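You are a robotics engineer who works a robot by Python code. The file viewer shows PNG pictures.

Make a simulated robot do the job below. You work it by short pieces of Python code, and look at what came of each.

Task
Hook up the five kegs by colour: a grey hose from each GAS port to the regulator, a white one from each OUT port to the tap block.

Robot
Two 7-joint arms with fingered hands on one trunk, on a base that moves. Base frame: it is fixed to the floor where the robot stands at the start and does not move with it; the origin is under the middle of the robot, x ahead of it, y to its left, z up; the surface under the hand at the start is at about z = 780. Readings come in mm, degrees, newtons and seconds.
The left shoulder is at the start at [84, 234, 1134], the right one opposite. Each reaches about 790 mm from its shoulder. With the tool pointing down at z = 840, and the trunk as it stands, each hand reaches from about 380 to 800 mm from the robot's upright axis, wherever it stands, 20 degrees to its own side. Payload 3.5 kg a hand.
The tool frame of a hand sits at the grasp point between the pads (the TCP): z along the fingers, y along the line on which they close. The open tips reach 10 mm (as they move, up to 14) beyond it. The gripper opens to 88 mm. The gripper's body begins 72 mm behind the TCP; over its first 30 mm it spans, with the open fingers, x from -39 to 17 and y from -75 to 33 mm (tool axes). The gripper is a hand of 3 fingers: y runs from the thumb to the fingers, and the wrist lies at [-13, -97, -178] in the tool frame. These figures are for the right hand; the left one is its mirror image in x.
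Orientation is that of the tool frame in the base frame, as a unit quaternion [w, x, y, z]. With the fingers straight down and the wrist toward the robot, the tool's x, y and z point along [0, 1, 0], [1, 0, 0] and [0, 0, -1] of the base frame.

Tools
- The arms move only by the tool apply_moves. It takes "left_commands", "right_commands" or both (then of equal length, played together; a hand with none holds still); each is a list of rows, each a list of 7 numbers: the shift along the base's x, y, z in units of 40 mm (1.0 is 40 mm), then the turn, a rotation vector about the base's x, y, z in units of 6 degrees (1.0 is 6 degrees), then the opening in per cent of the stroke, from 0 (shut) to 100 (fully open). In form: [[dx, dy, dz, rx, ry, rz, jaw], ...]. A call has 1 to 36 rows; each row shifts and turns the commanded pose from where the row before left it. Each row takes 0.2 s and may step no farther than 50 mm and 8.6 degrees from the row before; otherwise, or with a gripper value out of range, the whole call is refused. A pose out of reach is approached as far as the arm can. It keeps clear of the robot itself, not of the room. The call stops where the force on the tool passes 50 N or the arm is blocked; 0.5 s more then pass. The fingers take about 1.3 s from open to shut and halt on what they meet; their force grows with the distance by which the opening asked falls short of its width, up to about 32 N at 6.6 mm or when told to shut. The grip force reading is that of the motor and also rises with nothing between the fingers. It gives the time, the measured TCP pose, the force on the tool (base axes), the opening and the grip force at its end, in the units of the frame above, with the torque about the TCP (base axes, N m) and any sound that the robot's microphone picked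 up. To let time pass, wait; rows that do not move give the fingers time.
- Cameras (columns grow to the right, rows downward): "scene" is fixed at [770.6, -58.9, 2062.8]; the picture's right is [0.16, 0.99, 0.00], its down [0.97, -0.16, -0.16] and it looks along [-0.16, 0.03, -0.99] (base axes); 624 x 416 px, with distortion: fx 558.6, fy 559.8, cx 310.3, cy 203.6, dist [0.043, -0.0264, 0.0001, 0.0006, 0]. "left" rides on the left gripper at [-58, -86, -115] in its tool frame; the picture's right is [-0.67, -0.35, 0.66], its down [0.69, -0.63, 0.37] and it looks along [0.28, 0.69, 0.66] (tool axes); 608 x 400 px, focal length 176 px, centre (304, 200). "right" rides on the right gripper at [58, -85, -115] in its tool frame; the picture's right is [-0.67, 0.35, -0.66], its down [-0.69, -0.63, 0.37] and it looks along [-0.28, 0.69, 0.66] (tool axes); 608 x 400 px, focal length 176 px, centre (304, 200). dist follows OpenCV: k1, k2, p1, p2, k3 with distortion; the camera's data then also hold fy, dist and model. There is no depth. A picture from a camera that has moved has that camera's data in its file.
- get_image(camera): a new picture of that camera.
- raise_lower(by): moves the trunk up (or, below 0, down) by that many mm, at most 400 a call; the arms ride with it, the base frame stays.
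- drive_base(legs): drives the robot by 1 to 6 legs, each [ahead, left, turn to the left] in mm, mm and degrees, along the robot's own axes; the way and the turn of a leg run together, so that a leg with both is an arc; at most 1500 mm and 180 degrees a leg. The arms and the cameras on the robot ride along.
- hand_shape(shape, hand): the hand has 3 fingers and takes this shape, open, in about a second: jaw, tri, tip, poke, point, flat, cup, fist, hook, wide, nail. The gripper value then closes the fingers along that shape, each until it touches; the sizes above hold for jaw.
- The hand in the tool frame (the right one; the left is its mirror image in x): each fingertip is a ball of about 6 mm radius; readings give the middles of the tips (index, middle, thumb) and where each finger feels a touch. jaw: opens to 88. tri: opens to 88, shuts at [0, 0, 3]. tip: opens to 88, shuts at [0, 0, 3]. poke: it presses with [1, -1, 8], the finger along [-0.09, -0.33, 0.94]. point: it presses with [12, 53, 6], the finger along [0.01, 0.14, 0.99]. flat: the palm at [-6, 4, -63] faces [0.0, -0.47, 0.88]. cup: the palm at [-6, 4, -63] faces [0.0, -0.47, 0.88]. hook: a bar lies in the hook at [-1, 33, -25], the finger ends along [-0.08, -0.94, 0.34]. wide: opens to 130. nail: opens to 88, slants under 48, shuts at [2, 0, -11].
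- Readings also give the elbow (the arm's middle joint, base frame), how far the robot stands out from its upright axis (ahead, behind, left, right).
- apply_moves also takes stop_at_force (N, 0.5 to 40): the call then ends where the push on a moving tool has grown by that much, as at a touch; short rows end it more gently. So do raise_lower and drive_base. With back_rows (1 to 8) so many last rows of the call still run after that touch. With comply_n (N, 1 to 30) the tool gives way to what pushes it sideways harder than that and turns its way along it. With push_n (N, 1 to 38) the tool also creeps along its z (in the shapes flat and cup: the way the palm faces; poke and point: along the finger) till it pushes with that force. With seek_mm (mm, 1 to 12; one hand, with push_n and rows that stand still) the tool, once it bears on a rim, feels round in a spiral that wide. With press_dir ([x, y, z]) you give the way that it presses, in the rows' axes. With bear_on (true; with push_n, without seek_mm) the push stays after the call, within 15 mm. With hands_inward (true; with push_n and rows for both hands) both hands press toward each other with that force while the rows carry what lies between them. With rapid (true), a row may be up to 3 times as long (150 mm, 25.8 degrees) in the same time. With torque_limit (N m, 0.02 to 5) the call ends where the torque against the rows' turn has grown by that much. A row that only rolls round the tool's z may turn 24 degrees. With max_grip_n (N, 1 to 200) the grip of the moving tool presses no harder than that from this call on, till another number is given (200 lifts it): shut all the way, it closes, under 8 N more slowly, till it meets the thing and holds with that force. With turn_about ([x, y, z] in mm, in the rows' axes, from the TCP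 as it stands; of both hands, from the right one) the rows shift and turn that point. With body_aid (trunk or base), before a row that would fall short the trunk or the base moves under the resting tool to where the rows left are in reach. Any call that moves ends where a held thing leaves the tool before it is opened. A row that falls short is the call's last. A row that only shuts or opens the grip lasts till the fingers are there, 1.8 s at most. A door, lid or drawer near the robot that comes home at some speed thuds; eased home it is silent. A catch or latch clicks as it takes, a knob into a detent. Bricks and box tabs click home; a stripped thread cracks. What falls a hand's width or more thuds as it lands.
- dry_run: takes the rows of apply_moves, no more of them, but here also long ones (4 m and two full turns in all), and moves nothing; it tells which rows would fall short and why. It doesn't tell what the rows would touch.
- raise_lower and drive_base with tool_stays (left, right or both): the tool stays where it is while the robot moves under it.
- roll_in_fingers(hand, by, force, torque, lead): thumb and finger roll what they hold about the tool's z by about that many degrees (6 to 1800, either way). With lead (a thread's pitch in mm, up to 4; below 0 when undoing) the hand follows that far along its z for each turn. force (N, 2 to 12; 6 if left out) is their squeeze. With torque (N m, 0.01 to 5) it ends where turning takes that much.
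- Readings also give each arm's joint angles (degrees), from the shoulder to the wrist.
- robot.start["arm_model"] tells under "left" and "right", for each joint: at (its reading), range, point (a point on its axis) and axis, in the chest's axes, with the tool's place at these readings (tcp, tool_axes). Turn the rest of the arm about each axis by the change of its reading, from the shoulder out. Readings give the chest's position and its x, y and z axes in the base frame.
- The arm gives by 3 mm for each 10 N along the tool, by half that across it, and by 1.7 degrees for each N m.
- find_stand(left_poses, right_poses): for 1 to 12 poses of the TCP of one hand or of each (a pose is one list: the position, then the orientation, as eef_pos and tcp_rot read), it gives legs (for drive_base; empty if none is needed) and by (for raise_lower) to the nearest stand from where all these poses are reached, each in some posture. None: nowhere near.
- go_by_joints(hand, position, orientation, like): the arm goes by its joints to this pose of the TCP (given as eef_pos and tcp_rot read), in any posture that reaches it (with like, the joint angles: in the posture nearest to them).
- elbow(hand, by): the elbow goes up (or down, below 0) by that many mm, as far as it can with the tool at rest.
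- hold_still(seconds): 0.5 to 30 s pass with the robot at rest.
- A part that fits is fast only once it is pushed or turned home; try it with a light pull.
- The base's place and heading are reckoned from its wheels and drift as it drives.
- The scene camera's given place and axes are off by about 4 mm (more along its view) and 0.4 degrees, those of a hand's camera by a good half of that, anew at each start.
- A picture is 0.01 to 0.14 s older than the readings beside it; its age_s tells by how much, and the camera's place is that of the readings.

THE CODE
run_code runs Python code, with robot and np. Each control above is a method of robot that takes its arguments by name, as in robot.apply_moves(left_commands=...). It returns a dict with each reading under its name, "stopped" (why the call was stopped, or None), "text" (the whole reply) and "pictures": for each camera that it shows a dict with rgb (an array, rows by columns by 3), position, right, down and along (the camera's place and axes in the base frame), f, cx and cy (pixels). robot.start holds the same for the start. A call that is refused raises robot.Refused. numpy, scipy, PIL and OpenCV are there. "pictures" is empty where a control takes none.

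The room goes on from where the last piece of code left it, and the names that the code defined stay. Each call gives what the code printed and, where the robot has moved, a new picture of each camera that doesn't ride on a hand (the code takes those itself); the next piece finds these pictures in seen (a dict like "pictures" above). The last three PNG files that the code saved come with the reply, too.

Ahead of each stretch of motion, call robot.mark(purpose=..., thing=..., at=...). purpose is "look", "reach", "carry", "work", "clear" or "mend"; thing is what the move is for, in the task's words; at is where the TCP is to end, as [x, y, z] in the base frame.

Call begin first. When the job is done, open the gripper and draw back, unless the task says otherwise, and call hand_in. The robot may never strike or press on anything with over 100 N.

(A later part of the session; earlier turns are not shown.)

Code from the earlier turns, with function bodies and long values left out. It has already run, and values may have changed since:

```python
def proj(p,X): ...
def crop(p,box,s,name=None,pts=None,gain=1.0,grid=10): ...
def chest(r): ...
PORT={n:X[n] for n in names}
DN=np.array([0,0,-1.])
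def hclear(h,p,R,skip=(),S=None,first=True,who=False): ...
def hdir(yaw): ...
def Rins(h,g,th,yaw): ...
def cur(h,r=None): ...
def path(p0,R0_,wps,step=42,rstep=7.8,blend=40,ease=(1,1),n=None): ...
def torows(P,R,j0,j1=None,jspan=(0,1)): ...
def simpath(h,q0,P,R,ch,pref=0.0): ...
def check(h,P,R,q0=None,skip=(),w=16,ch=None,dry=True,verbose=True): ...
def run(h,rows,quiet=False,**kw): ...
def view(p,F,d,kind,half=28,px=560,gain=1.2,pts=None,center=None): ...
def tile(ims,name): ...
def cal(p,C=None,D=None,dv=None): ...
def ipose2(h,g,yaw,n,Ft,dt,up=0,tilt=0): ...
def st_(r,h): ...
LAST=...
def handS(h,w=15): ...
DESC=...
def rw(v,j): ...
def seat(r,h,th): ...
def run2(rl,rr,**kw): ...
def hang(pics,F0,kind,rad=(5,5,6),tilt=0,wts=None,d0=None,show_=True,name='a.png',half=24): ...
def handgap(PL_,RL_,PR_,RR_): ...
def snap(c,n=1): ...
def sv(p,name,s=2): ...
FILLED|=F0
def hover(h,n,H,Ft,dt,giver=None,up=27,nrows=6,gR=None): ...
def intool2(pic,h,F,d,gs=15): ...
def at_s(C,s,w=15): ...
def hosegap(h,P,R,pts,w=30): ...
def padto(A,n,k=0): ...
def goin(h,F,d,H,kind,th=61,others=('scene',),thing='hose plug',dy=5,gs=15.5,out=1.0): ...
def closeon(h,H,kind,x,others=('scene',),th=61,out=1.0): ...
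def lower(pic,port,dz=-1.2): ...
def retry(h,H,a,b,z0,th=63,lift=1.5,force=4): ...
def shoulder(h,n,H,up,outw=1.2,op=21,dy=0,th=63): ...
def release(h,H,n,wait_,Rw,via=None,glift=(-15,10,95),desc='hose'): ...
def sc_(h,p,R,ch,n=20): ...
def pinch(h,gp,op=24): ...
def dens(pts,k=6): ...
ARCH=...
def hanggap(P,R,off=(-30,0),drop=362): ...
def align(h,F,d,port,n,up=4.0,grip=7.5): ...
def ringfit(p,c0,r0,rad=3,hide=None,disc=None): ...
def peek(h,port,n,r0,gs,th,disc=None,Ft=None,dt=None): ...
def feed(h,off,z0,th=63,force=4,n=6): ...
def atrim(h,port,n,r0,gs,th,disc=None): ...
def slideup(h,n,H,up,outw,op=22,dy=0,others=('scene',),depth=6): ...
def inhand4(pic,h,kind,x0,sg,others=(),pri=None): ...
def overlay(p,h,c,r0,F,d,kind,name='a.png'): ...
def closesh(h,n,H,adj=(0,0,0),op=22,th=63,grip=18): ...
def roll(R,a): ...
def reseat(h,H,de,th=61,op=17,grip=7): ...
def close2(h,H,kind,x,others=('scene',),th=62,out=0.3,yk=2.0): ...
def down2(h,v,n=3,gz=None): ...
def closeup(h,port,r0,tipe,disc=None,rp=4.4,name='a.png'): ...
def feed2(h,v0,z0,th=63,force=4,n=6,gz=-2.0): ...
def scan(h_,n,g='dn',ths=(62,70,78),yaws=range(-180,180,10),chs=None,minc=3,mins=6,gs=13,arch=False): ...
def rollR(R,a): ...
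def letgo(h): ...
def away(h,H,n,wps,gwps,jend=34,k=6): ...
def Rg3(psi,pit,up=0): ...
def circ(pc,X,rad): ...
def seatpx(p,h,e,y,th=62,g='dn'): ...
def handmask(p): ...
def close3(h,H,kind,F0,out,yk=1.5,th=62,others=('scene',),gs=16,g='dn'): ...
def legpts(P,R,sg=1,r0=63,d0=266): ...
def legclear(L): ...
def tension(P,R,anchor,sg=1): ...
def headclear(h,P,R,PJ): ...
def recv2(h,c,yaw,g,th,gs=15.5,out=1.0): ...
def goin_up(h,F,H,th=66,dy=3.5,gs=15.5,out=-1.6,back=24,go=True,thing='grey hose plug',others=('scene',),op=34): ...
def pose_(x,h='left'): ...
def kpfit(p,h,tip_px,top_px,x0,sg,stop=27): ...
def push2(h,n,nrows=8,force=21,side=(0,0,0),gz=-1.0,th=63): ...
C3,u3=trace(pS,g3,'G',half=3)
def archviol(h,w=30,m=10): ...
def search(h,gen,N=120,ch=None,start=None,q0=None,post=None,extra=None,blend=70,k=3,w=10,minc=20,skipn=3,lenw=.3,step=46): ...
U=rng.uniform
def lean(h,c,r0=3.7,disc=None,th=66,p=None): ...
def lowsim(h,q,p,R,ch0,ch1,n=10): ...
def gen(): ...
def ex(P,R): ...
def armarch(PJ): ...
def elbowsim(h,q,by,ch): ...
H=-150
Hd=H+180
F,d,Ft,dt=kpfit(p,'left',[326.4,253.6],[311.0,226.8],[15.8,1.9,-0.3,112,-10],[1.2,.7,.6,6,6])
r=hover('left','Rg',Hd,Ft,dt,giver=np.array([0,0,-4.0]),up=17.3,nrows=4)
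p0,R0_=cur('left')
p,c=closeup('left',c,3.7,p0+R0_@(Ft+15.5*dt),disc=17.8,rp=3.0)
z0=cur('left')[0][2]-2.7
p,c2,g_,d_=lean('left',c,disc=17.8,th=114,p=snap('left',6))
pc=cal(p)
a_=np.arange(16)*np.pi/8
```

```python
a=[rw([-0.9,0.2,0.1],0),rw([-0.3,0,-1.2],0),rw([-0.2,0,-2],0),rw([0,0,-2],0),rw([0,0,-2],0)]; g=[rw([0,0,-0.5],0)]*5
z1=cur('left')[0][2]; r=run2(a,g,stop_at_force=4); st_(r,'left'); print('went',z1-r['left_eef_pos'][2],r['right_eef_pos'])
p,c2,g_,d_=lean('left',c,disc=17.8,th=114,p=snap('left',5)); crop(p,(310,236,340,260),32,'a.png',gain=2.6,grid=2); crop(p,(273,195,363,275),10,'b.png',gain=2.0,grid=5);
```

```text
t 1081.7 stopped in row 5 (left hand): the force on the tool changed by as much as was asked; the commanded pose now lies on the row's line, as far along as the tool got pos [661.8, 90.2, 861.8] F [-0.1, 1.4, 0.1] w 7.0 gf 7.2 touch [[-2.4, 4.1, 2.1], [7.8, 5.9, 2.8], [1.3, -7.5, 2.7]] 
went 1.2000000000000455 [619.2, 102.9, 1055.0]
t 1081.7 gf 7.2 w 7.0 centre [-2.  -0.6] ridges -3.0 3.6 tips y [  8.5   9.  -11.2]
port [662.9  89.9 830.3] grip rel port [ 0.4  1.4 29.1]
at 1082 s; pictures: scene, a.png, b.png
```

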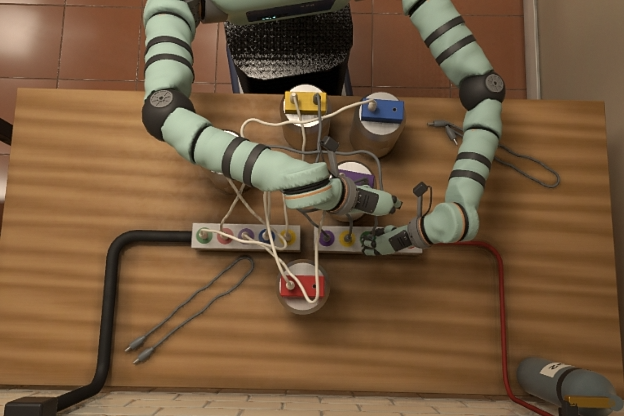

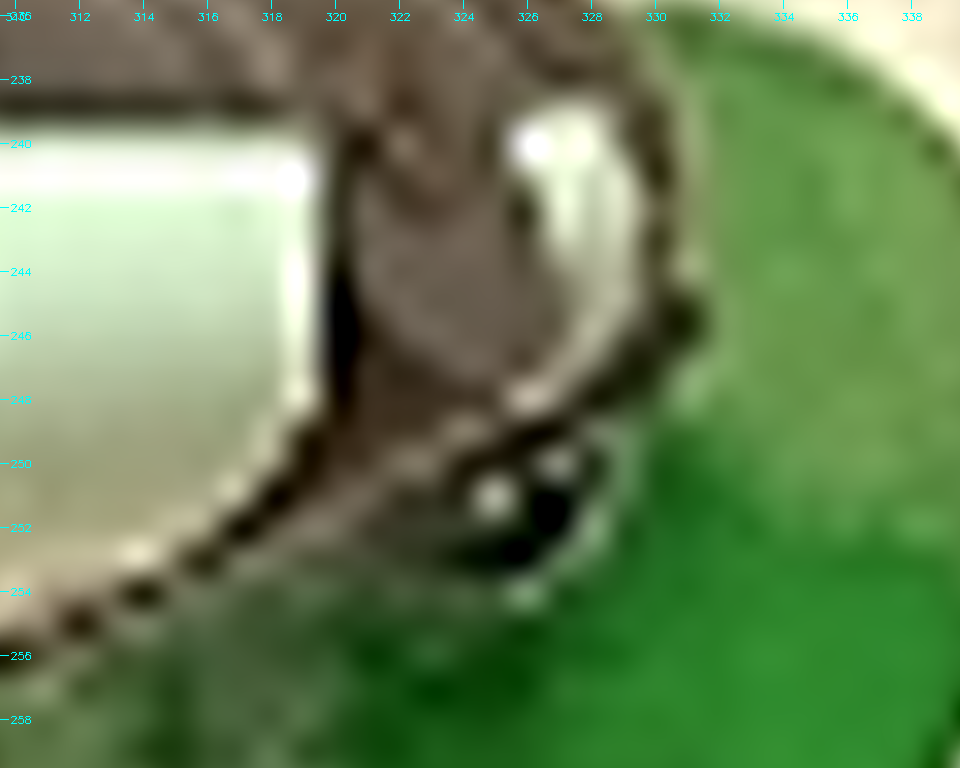

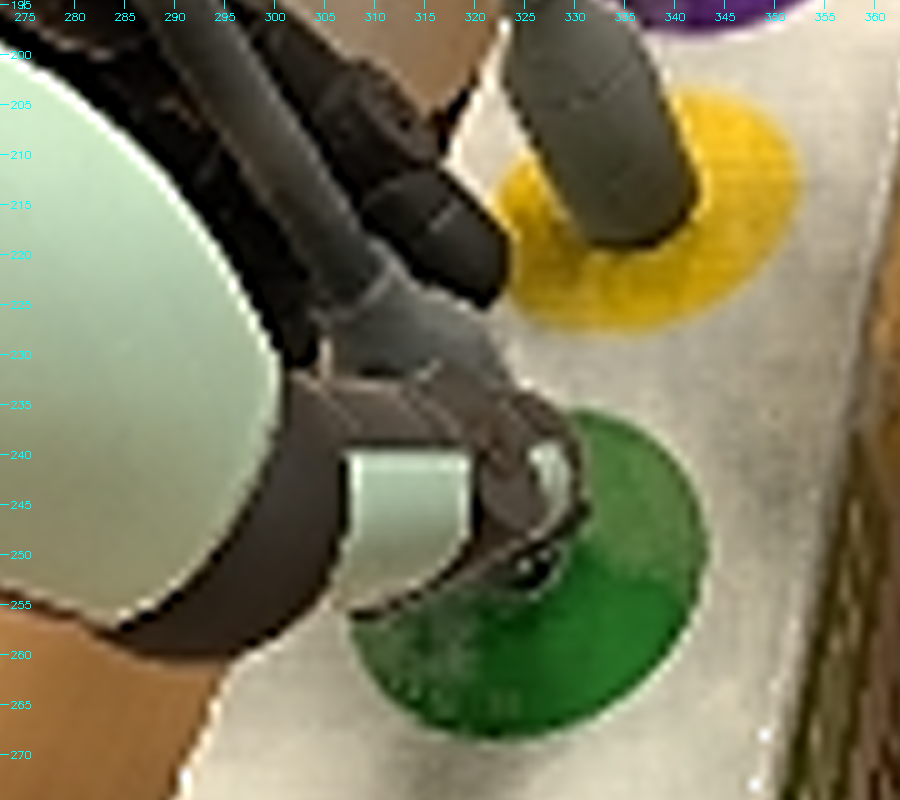

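```python
def slideup2(h,n,H,up,outw,op=22,dy=0,gz=-3):
    p0,R0_=cur(h); v=np.array([0,0,up])+outw*hdir(H)+dy*R0_[:,1]
    robot.mark(purpose='work',thing='push the plug home into '+DESC[n],at=[float(x) for x in p0+v-[0,0,11]])
    a=[rw([0,0,0],0)]+[rw([0,0,0],op)]*2+[rw(v/2,op)]*2; g=[rw([0,0,gz],0)]+[[0]*7]*4
    r=run2(*((g,a) if h=='right' else (a,g))); st_(r,h)
    p=snap(h,3); crop(p,(245,205,335,275) if h=='right' else (273,205,363,275),10,'b.png',gain=2.0,grid=5); return p
p=slideup2('left','Rg',Hd,10.0,0.6,op=22,dy=0.8,gz=-4)
pics=[p,snap('right',2),snap('scene',2)]; F2,d2=hang(pics,np.r_[c2[:2],c2[2]+10],'G',rad=(1.5,1.5,2),tilt=4,wts=[1,.4,.4]); intool2(p,'left',F2,d2,27)
tile([view(q,F2,d2,'G',half=24,gain=1.8) for q in pics],'a.png')
```

```text
t 1083.9 None pos [661.6, 90.1, 872.6] F [0.0, 0.4, -0.2] w 19.3 gf 0.0 touch None 
front [662.   90.2 841. ] d [-0.05, -0.02, -1.0] scores [0.24, 0.19, 0.27]
plug in tool: along 28.9 out 3.3 y -1.2 theta 110.9
at 1084 s; pictures: scene, b.png, a.png
```

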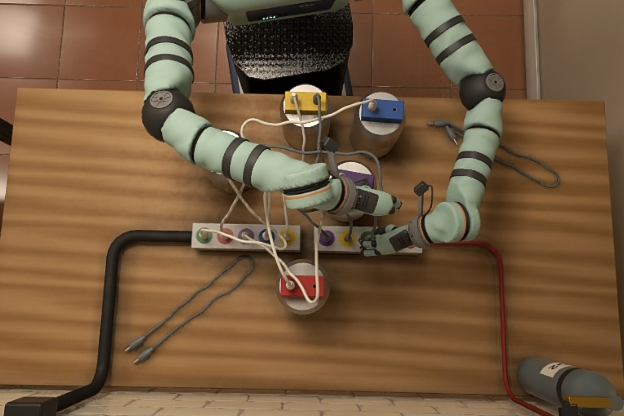

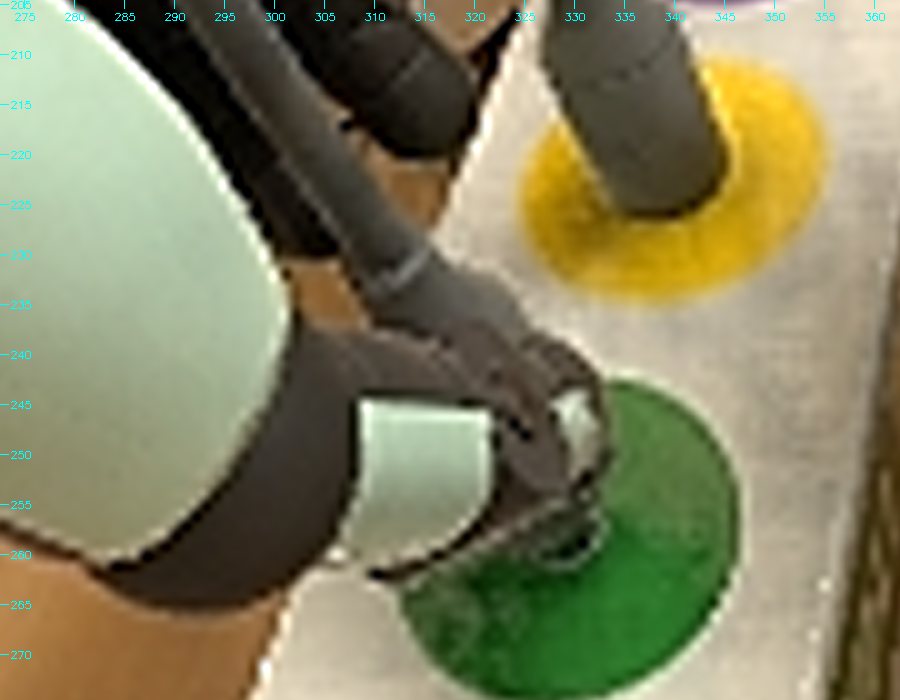

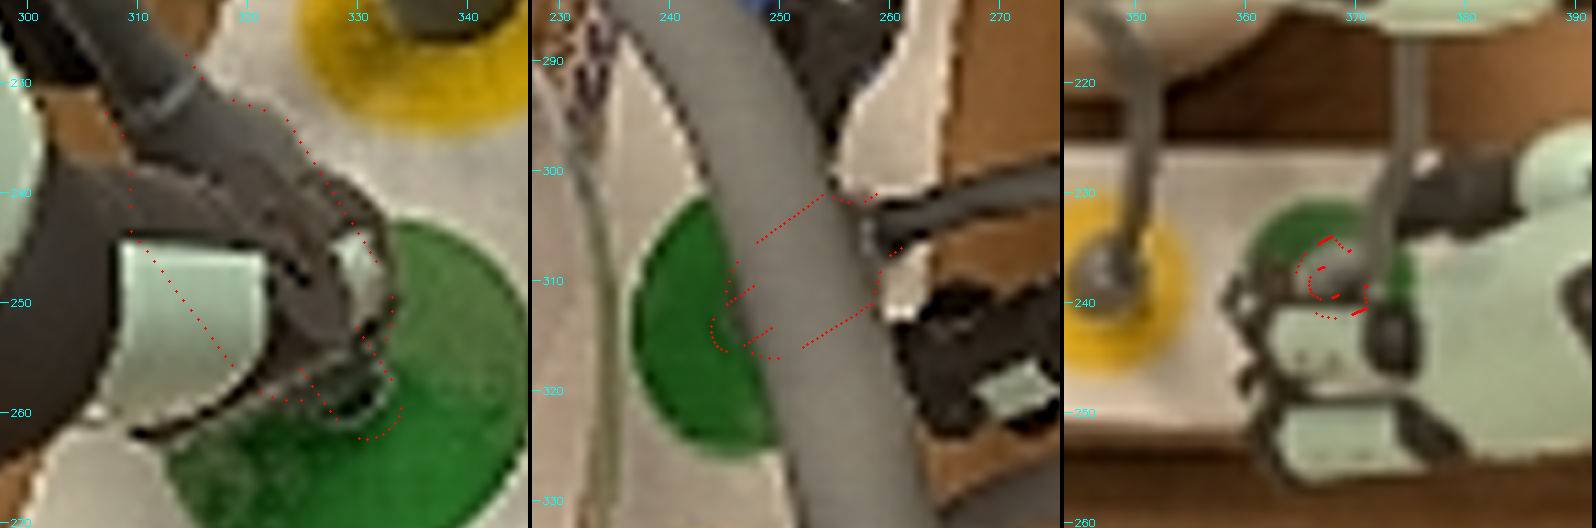

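```python
ok=closesh('left','Rg',Hd,(1.6,-0.8,-2.2),op=22,th=113); print(ok,LAST['left_fingertips'])
```

```text
t 1085.5 None pos [663.1, 90.2, 869.5] F [0.5, 1.0, 1.8] w 5.7 gf 12.0 touch [[-0.9, 4.9, 2.7], [9.0, 5.7, 5.3], [2.6, -4.8, 4.9]] 
t 1085.5 gf 12.0 w 5.7 centre [-4.1  0.2] ridges -2.9 3.9 tips y [ 6.8 10.5 -9. ]
TCP over port 39.2
False [[-5.1, 6.8, 3.1], [9.3, 10.5, 3.4], [0.4, -9.0, 3.6]]
at 1086 s; pictures: scene, b.png
```

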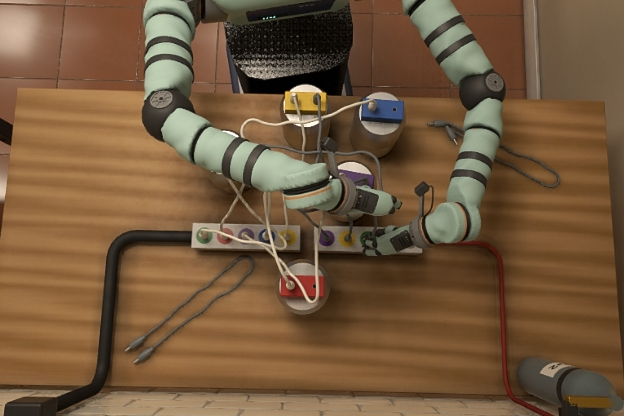

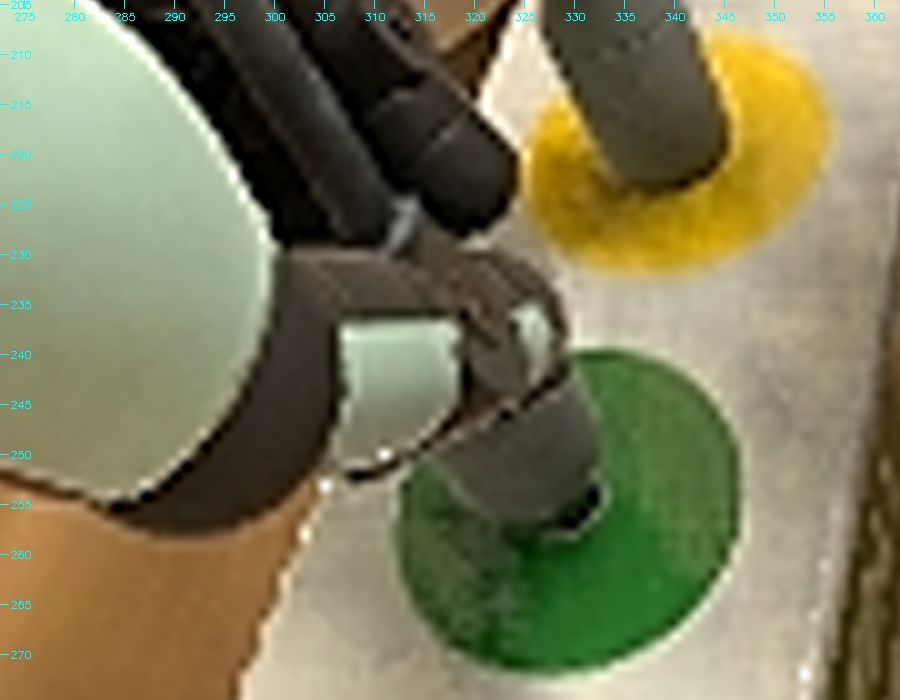

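```python
r=push2('left','Rg',9,21,(-1.6,-0.7,0),gz=-0.9); print(r['right_elbow'])
```

```text
t 1087.6 stopped in row 8 (left hand): the force on the tool changed by as much as was asked; the commanded pose now lies on the row's line, as far along as the tool got pos [660.6, 92.4, 865.7] F [-1.6, 1.0, 3.0] w 4.4 gf 18.0 touch [None, [7.2, 7.5, 5.0], [-1.5, -0.1, 2.4]] 
went 3.8 TCP over port 35.4 [[-4.8, 4.2, 1.1], [9.7, 10.5, 3.9], [-4.2, -3.2, 0.7]]
[415.4, -250.7, 1122.0]
at 1088 s; pictures: scene, b.png
```

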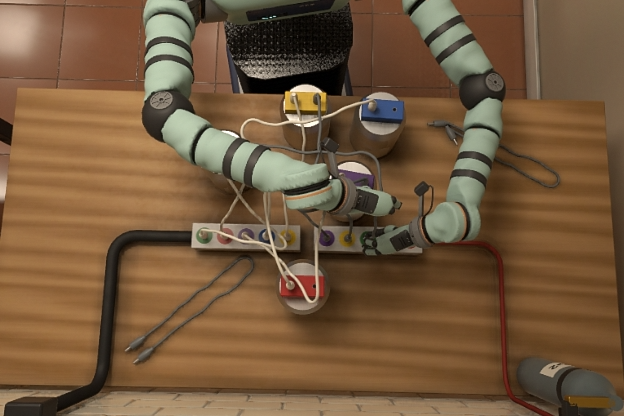

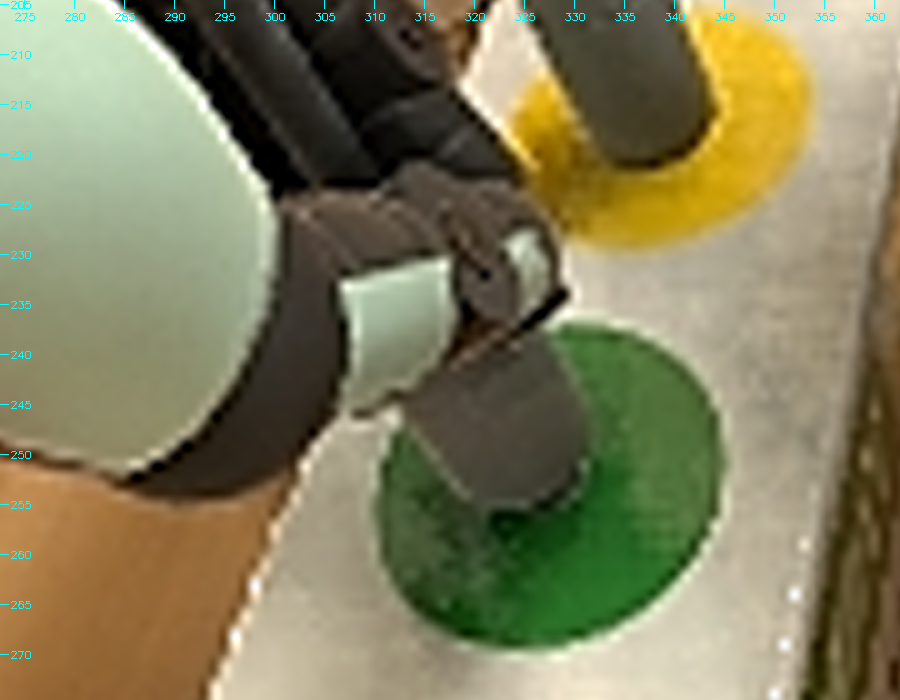

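```python
robot.mark(purpose='mend',thing='grey plug in the green regulator port',at=[663.,91.,870.])
p0,R0_=cur('left'); dtw=R0_.T@DN; print('now theta',np.degrees(np.arctan2(dtw[2],-dtw[0])).round(1),'side',np.degrees(np.arcsin(dtw[1])).round(1))
Fti,dti=pose_([26.5,1.2,0.0,100,-3]); port_=np.array([662.6,89.8,830.3]); PORT['Rg']=port_
p1,R1=ipose2('left','dn',Hd,'Rg',Fti,dti,up=10.3); print(p1,handgap(p1[None],R1[None],*[z[None] for z in cur('right')]))
P,R=path(p0,R0_,[(p1,R1)],n=4); check('left',P,R,w=20,skip=('Rg',)); print(hosegap('left',P,R,[port_+[0,0,46],port_+[-8,3,100],port_+[-18,6,150]],20))
r=run('left',[rw([0,0,0],23)]*2+torows(P,R,23),quiet=True); st_(r,'left')
pics=[snap('left',3),snap('right',2),snap('scene',2)]; F2,d2=hang(pics,port_+[0,0,10],'G',rad=(1.5,1.5,2),tilt=4,wts=[1,.4,.4]); intool2(pics[0],'left',F2,d2,27)
tile([view(q,F2,d2,'G',half=24,gain=1.8) for q in pics],'a.png')
```

```text
now theta 113.8 side -10.7
[661.9  89.6 870.1] [32.6]
rows 4 hand clear (15.8, 'plugRy', [-5.0, 33.0, -17.0]) at 4 | sim err 0 margin 34 arm clear 82@3 minJ6 77 end [ 96.  51. -58.  71. -95.  77. 138.] elbow [412. 362. 993.]
  dry: every row is in reach
[6 7 7 8 5]
t 1089.8 None pos [663.4, 87.6, 868.7] F [-0.2, 0.0, -0.1] w 21.0 gf 0.1 touch None 
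front [662.2  90.3 838.8] d [0.07, -0.03, -1.0] scores [0.26, 0.19, 0.14]
plug in tool: along 26.7 out 0.1 y -4.9 theta 102.9
at 1090 s; pictures: scene, a.png
```

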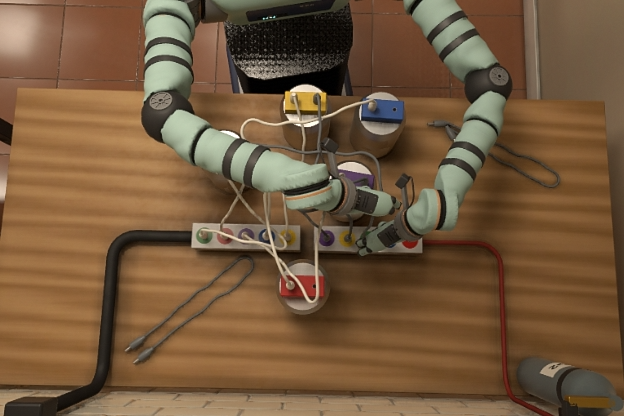

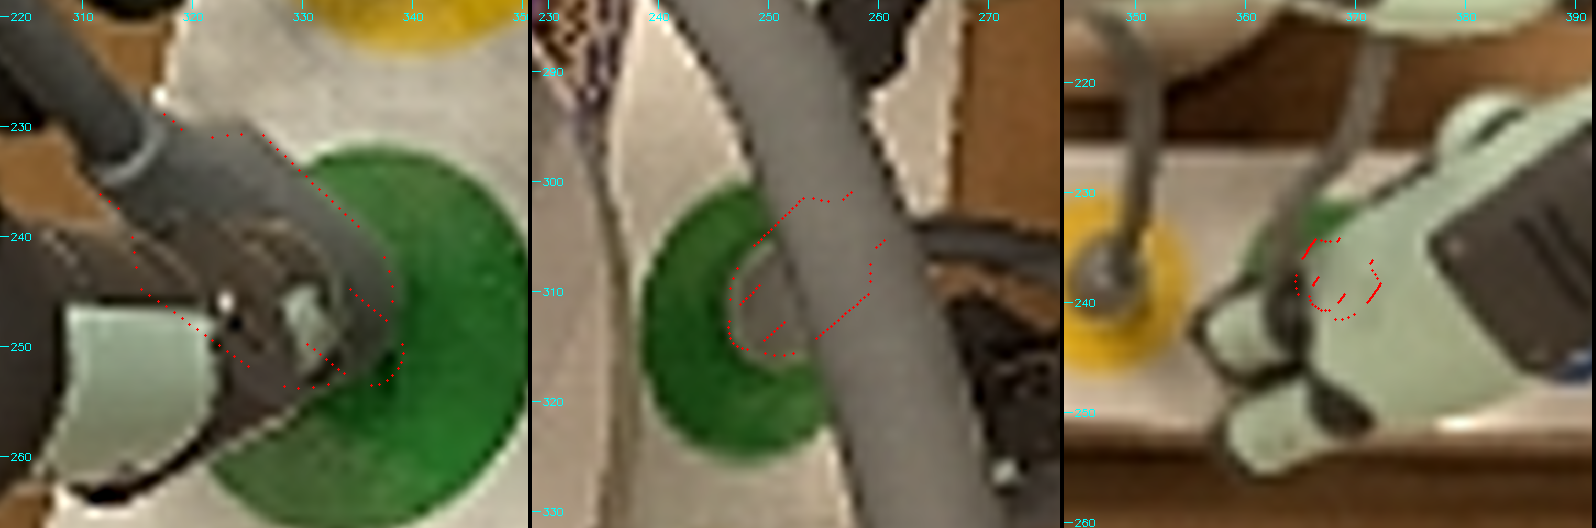

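```python
ok=closesh('left','Rg',Hd,(-0.4,-3.6,0.8),op=23,th=101); print(ok,LAST['left_fingertips'])
```

```text
t 1092.4 None pos [660.3, 90.2, 869.7] F [-2.1, -1.4, 2.3] w 0.8 gf 15.3 touch [[-0.8, -0.4, 6.4], [7.5, 8.0, 8.0], [1.5, -4.3, 3.6]] 
t 1092.4 gf 15.3 w 0.8 centre [-6.6  0.5] ridges -4.3 6.4 tips y [-1.6 10.1 -6.9]
TCP over port 39.4
False [[-4.1, -1.6, 2.0], [10.1, 10.1, 4.7], [0.9, -6.9, 1.4]]
at 1092 s; pictures: scene, b.png
```

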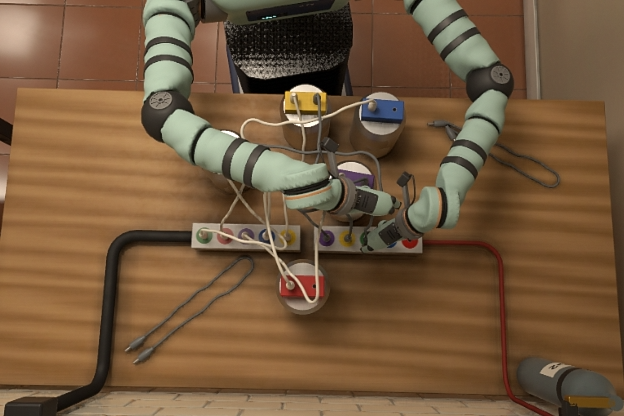

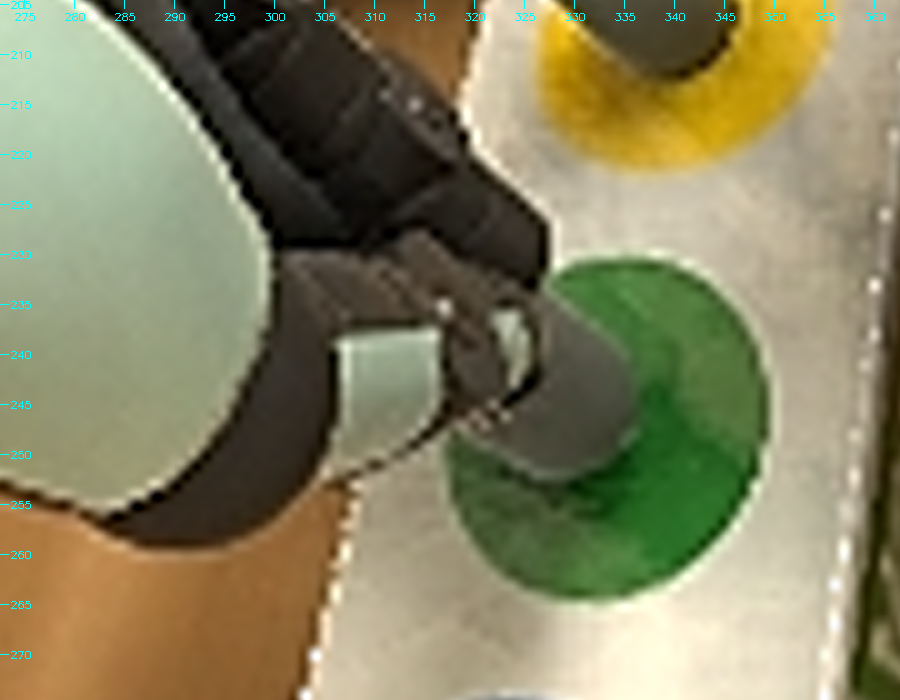

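```python
r=run('left',[rw([-1.2,-1.0,-0.5],0)]*2+[rw([0,0,0],0)]*3,quiet=True); st_(r,'left'); print(r.get('left_mean force'),r['left_fingertips'])
p=snap('left',4); c2,s=ringfit(p,port_,3.7,disc=17.8,rad=1.5); print(c2,np.ravel(proj(cal(p),c2)))
ims=[]
for dd in ([0,0,-1],):
    ims.append(view(p,c2+[0,0,9],np.array(dd,float),'G',half=24,gain=2,px=800))
pR=snap('right',3); ims.append(view(pR,c2+[0,0,9],DN,'G',half=24,gain=2,px=800)); tile(ims,'a.png')
```

```text
t 1093.5 None pos [659.7, 89.3, 869.7] F [0.3, 0.8, 3.7] w 0.1 gf 18.4 touch [None, [5.6, 7.7, 8.5], [1.0, -3.6, 2.6]] 
[1.12, 0.83, 3.8] [[-5.0, -4.0, 1.0], [8.7, 9.8, 4.7], [1.9, -6.4, 2.0]]
[662.3  90.2 830.3] [331.9 248.2]
at 1094 s; pictures: scene, a.png
```

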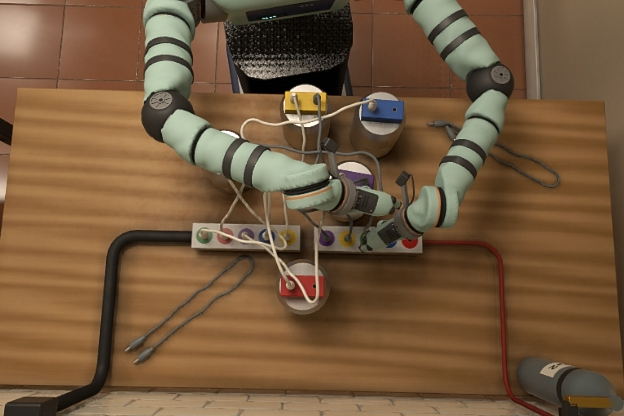

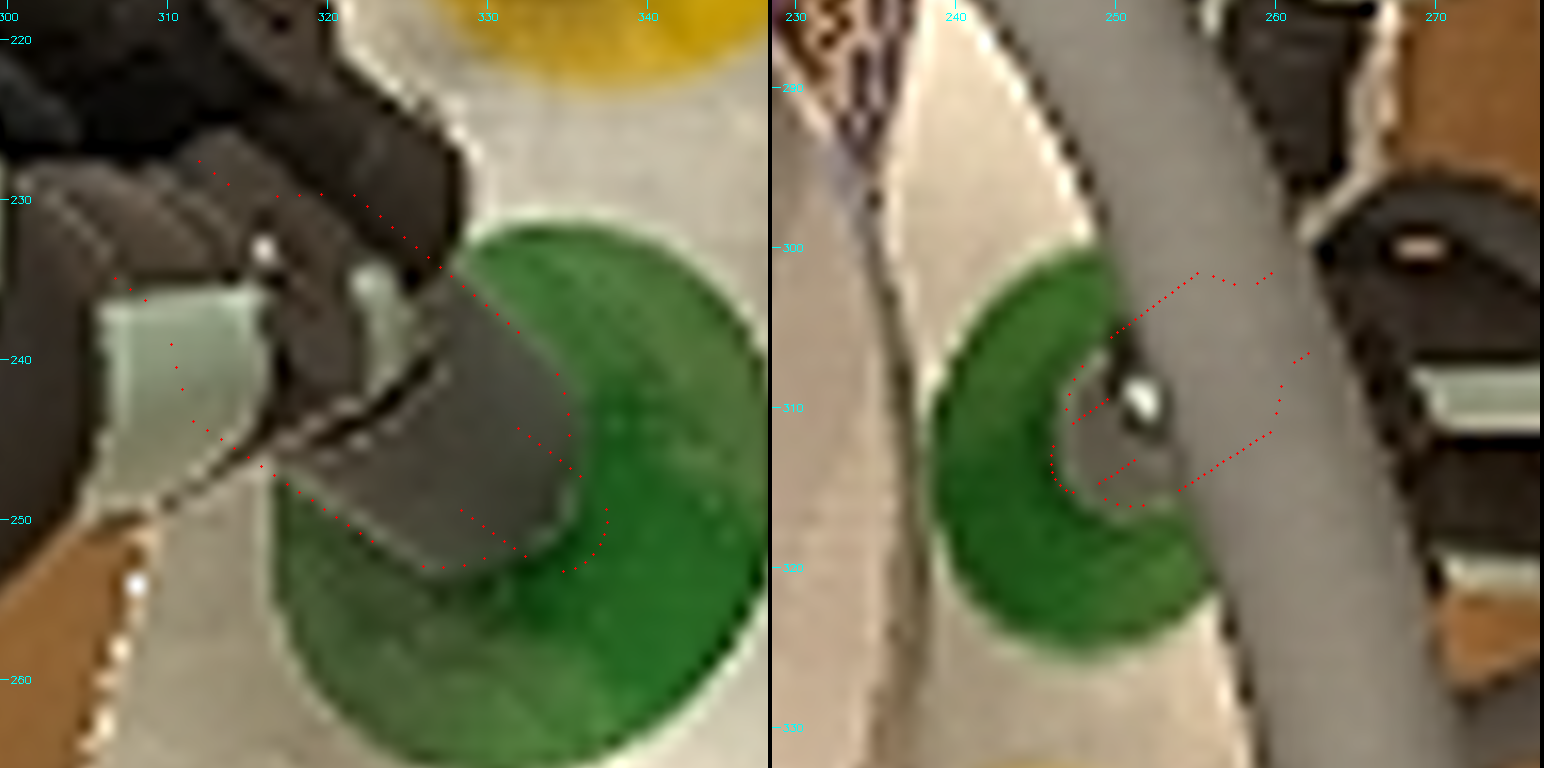

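```python
robot.mark(purpose='work',thing='push the plug home into '+DESC['Rg'],at=[660.,89.5,860.])
r=push2('left','Rg',8,21,(0.3,0.2,0),gz=-0.4)
```

```text
t 1095.8 stopped in row 8 (left hand): the force on the tool changed by as much as was asked; the commanded pose now lies on the row's line, as far along as the tool got pos [659.1, 89.1, 865.1] F [-0.3, 2.5, 6.0] w 0.1 gf 18.3 touch [None, [6.3, 7.7, 7.6], [1.6, -3.5, 3.0]] snap
went 4.6 TCP over port 34.8 [[-5.0, -4.0, 1.0], [6.7, 10.3, 4.8], [1.9, -6.4, 2.0]]
at 1096 s; pictures: scene, b.png
```

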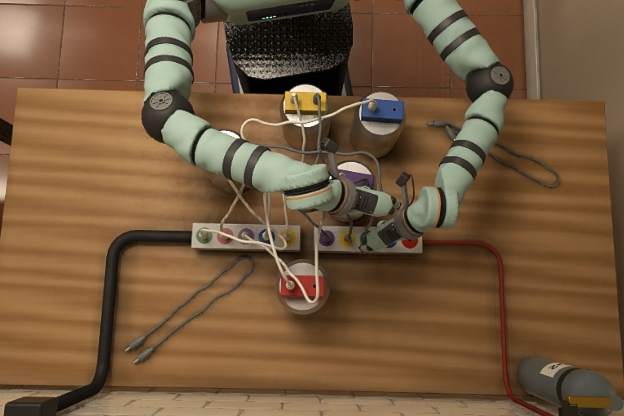

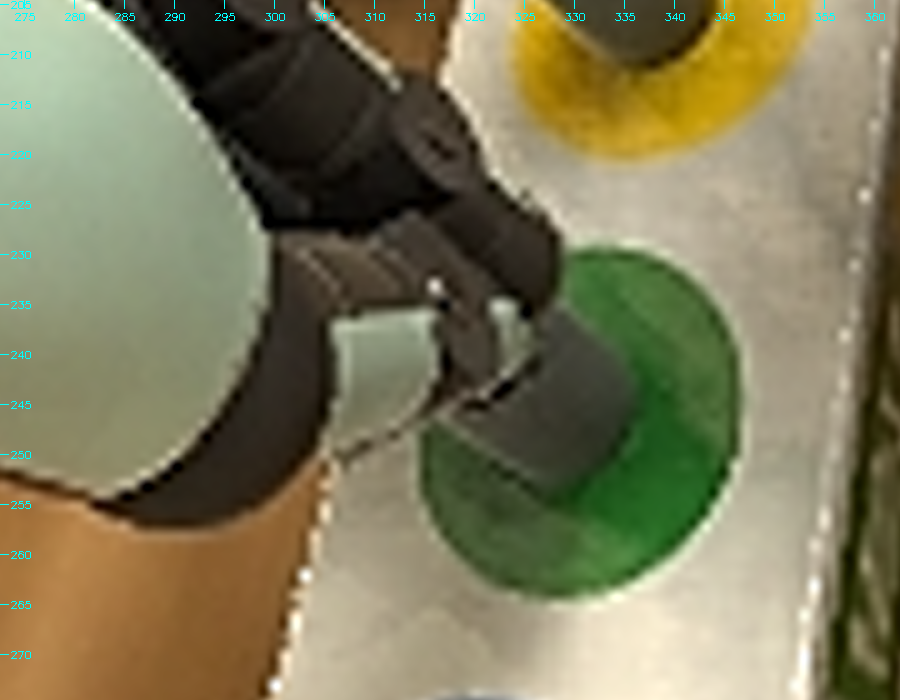

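```python
FILLED.add('Rg'); ch=chest(LAST); out=[]
for nm,C in (('G3n',C3),('G3f',C3[::-1])):
  for s in (190,200,210,220):
    pin,a=at_s(C,s,20); psi=a+90
    for dpsi in (-10,0,10):
      for up in (10,15,20):
        R=Rg3(psi+dpsi,0,up); gp=pin-R@[1.8,-.5,-8]
        c_=hclear('right',gp,R,S=handS('right',20),first=False,who=True,skip=('table',)); ar=min(hosegap('right',[gp],[R],v,20)[0] for v in ARCH.values())
        out.append((min(c_[0],ar+8),nm,s,dpsi,up,round(psi),c_[0],ar,gp,R))
out.sort(key=lambda x:-x[0])
for o in out[:14]: print(o[1:8],o[8].round(),sc_('right',o[8],o[9],ch,10))
print([ (o[1:8]) for o in out if o[3]==0 and o[4]==15])
```

```text
('G3n', 190, 10, 20, 33, 39.5, np.int64(40)) [ 693. -266.  775.] 30/j4=49
('G3f', 190, 10, 20, 20, 34.0, np.int64(28)) [ 727. -247.  775.] 30/j4=48
('G3n', 200, 10, 20, 34, 32.4, np.int64(32)) [ 688. -257.  775.] 30/j4=52
('G3f', 200, 10, 20, 21, 30.8, np.int64(23)) [ 724. -237.  775.] 30/j4=50
('G3n', 190, 10, 15, 33, 30.0, np.int64(30)) [ 694. -266.  775.] 30/j4=55
('G3f', 210, 10, 20, 25, 29.2, np.int64(21)) [ 720. -228.  775.] 30/j4=49
('G3f', 190, -10, 20, 20, 29.6, np.int64(20)) [ 727. -247.  775.] 8/j4=66
('G3f', 190, 0, 20, 20, 29.3, np.int64(20)) [ 727. -247.  775.] 14/j4=59
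('G3f', 220, 10, 20, 31, 28.9, np.int64(20)) [ 715. -220.  775.] 16/j4=45
('G3f', 190, 10, 15, 20, 27.1, np.int64(20)) [ 727. -248.  775.] 30/j4=54
('G3n', 190, 0, 20, 33, 26.7, np.int64(25)) [ 693. -266.  775.] 30/j4=59
('G3f', 200, 0, 20, 21, 28.6, np.int64(17)) [ 724. -237.  775.] 29/j4=60
('G3f', 190, 0, 15, 20, 26.6, np.int64(16)) [ 727. -248.  775.] 13/j4=63
('G3f', 200, -10, 20, 21, 24.0, np.int64(20)) [ 725. -237.  775.] 26/j4=69
[('G3f', 190, 0, 15, 20, 26.6, np.int64(16)), ('G3f', 200, 0, 15, 21, 23.7, np.int64(16)), ('G3f', 210, 0, 15, 25, 20.6, np.int64(14)), ('G3f', 220, 0, 15, 31, 19.6, np.int64(11)), ('G3n', 190, 0, 15, 33, 17.7, np.int64(15)), ('G3n', 200, 0, 15, 34, 12.7, np.int64(7)), ('G3n', 210, 0, 15, 32, 8.0, np.int64(-2)), ('G3n', 220, 0, 15, 30, 7.9, np.int64(-6))]
at 1096 s; pictures: none, as the robot has not moved
```

```python
pin,a=at_s(C3,202,20); psi=a+90+8; Rp_=Rg3(psi,0,17); gp=pin-Rp_@[1.8,-.5,-8]; gp[2]=775; hov=gp+[0,0,34]; print(pin,psi,gp,hclear('right',gp,Rp_,S=handS('right',20),first=False,who=True,skip=('table',)))
robot.mark(purpose='clear',thing='grey hose of the green keg',at=[600.,270.,985.])
letgo('left'); p0,R0_=cur('left'); pg0,Rg0=cur('right')
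PL_,RL_=path(p0,R0_,[(p0-26*hdir(H)+[0,0,12],Rins('left','up',72,H)),(np.array([680,185,925.]),Rins('left','up',66,H)),(np.array([590,280,985.]),Rins('left','up',66,-135))],step=34,blend=22); check('left',PL_,RL_,w=26,skip=('Rg',))
print(hosegap('left',PL_,RL_,[PORT['Rg']+[0,0,33],PORT['Rg']+[-5,2,90],PORT['Rg']+[-15,5,150]],w=26))
def gen():
    return [(pg0+[-6,-4,60],Rg0),(np.array([U(540,600),U(-60,20),U(1180,1240)]),Rg3(U(30,60),U(0,20),U(0,15))),(np.array([U(580,680),U(-380,-280),U(1100,1180)]),Rg3(U(10,45),U(-5,15),U(0,20))),(np.array([U(660,710),U(-370,-310),U(900,960)]),Rg3(psi+U(-10,10),U(-8,8),U(12,25))),(hov+[3,-10,25],Rp_),(hov,Rp_)]
def ex(P,R): return archviol('right',22,14)(P[4:],R[4:])
PR_,RR_=search('right',gen,N=100,post=[(gp,Rp_)],extra=ex,w=22,minc=18,blend=50); Q,t=check('right',PR_,RR_,w=22); print(PR_.round()[::3]); print(search.Q.round()[::4])
Q,e,PJ=simpath('right',LAST['right_joint angles'],PR_,RR_,ch); print(armarch(PJ).round(),headclear('right',PR_,RR_,PJ))
```

```text
[ 686.8 -256.9  783.6] 41.30101190122595 [ 686.8 -256.1  775. ] (22.4, 'plugTg', [60.0, -89.0, -119.0])
t 1096.8 None pos [658.6, 88.8, 865.1] F [-0.2, -0.6, 0.1] w 26.9 gf 0.0 touch None 
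rows 10 hand clear (11.1, 'plugRy', [-5.0, 35.0, -17.0]) at 0 | sim err 0 margin 36 arm clear 73@1 minJ6 80 end [ 96.  81. -53.  76. -82.  97. 136.] elbow [ 316.  473. 1051.]
  dry: every row is in reach
[  1   8  13  28  51  71  86 105 128 147 157]
  cand 77 score 11 rows 26 margin 13 arm 49 viol -18 dq 7 j6 64 err 0 [97, 65, -80, 60, 150, -67, -14] [93, 63, -79, 59, 149, -64, -17]
  cand 62 score 6 rows 28 margin 8 arm 49 viol -18 dq 8 j6 62 err 0 [100, 65, -86, 60, 155, -65, -17] [97, 64, -86, 59, 154, -62, -20]
  cand 35 score 5 rows 27 margin 7 arm 49 viol -18 dq 9 j6 62 err 0 [99, 65, -84, 60, 153, -65, -15] [95, 63, -84, 59, 152, -62, -19]
rows 26 hand clear (34.1, 'table', [-10.0, 34.0, -17.0]) at 26 | sim err 0 margin 13 arm clear 49@0 minJ6 64 end [ 97.  65. -80.  60. 150. -67. -14.] elbow [ 376. -419. 1010.]
  dry: every row is in reach
[[ 619.  103. 1042.]
 [ 618.  102. 1061.]
 [ 609.   58. 1123.]
 [ 601.  -61. 1175.]
 [ 636. -193. 1169.]
 [ 670. -294. 1106.]
 [ 687. -319.  972.]
 [ 692. -291.  862.]
 [ 688. -259.  816.]]
[[128.  38. -76.  64. 139. -64.  14.]
 [131.  37. -74.  59. 143. -69.  15.]
 [137.  57. -75.  72. 143. -74.  24.]
 [140.  68. -81.  64. 144. -91.  26.]
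 [126.  75. -83.  61. 143. -86.  13.]
 [103.  72. -79.  59. 151. -72.  -9.]
 [ 97.  65. -80.  60. 151. -68. -13.]
 [ 93.  63. -79.  59. 149. -64. -17.]]
[ 24.  26.  31.  40.  59.  84. 114. 143. 165. 180. 190. 192. 192. 191. 192. 193. 193. 191. 187. 167. 142. 121. 107. 100.  97.  96.] 179.7917195193777
at 1097 s; pictures: scene
```

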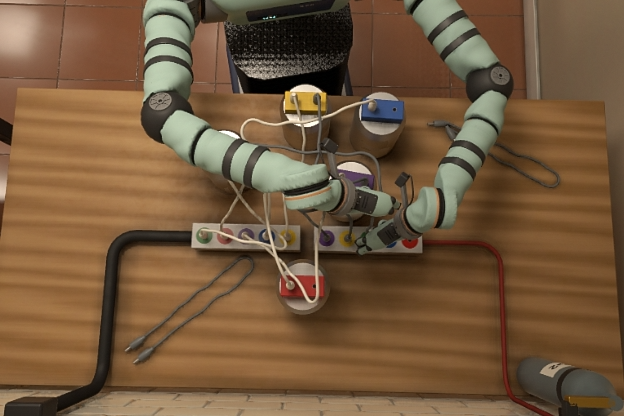

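```python
Pg,Rg_=path(pg0,Rg0,[(pg0+[-6,-4,60],Rg0),(np.array([598,65,1185.]),Rg3(55,15,8))],step=36); Q,t=check('right',Pg,Rg_,w=60)
r=run2(torows(PL_,RL_,30,34),[[0]*7]*2+[rw([0,0,0],100)]*6+torows(Pg,Rg_,100)); st_(r,'left'); st_(r,'right'); print(r['right_fingertips'],r['right_joint angles'])
pS=snap('scene',3); pL=snap('left',3); pR=snap('right',2); crop(pS,(180,70,460,320),4,'a.png',gain=1.2); sv(pL,'b.png'); sv(pR,'c.png')
```

```text
rows 6 hand clear (33.1, 'plugpG', [2.0, -37.0, -16.0]) at 0 | sim err 0 margin 20 arm clear 54@0 minJ6 66 end [142.  42. -76.  58. 143. -75.  25.] elbow [ 378. -258. 1192.]
  dry: every row is in reach
t 1100.0 None pos [591.3, 279.2, 983.2] F [0.4, -0.1, 0.5] w 29.0 gf 0.0 touch None 
t 1100.0 None pos [598.9, 63.9, 1183.5] F [-0.1, 0.3, -0.1] w 82.4 gf 0.0 touch None 
[[0.7, 48.4, 2.1], [-6.5, -2.3, -40.4], [0.0, -50.6, 0.4]] [141.3, 42.4, -74.3, 59.3, 142.1, -75.8, 25.6]
at 1100 s; pictures: scene, a.png, b.png, c.png
```

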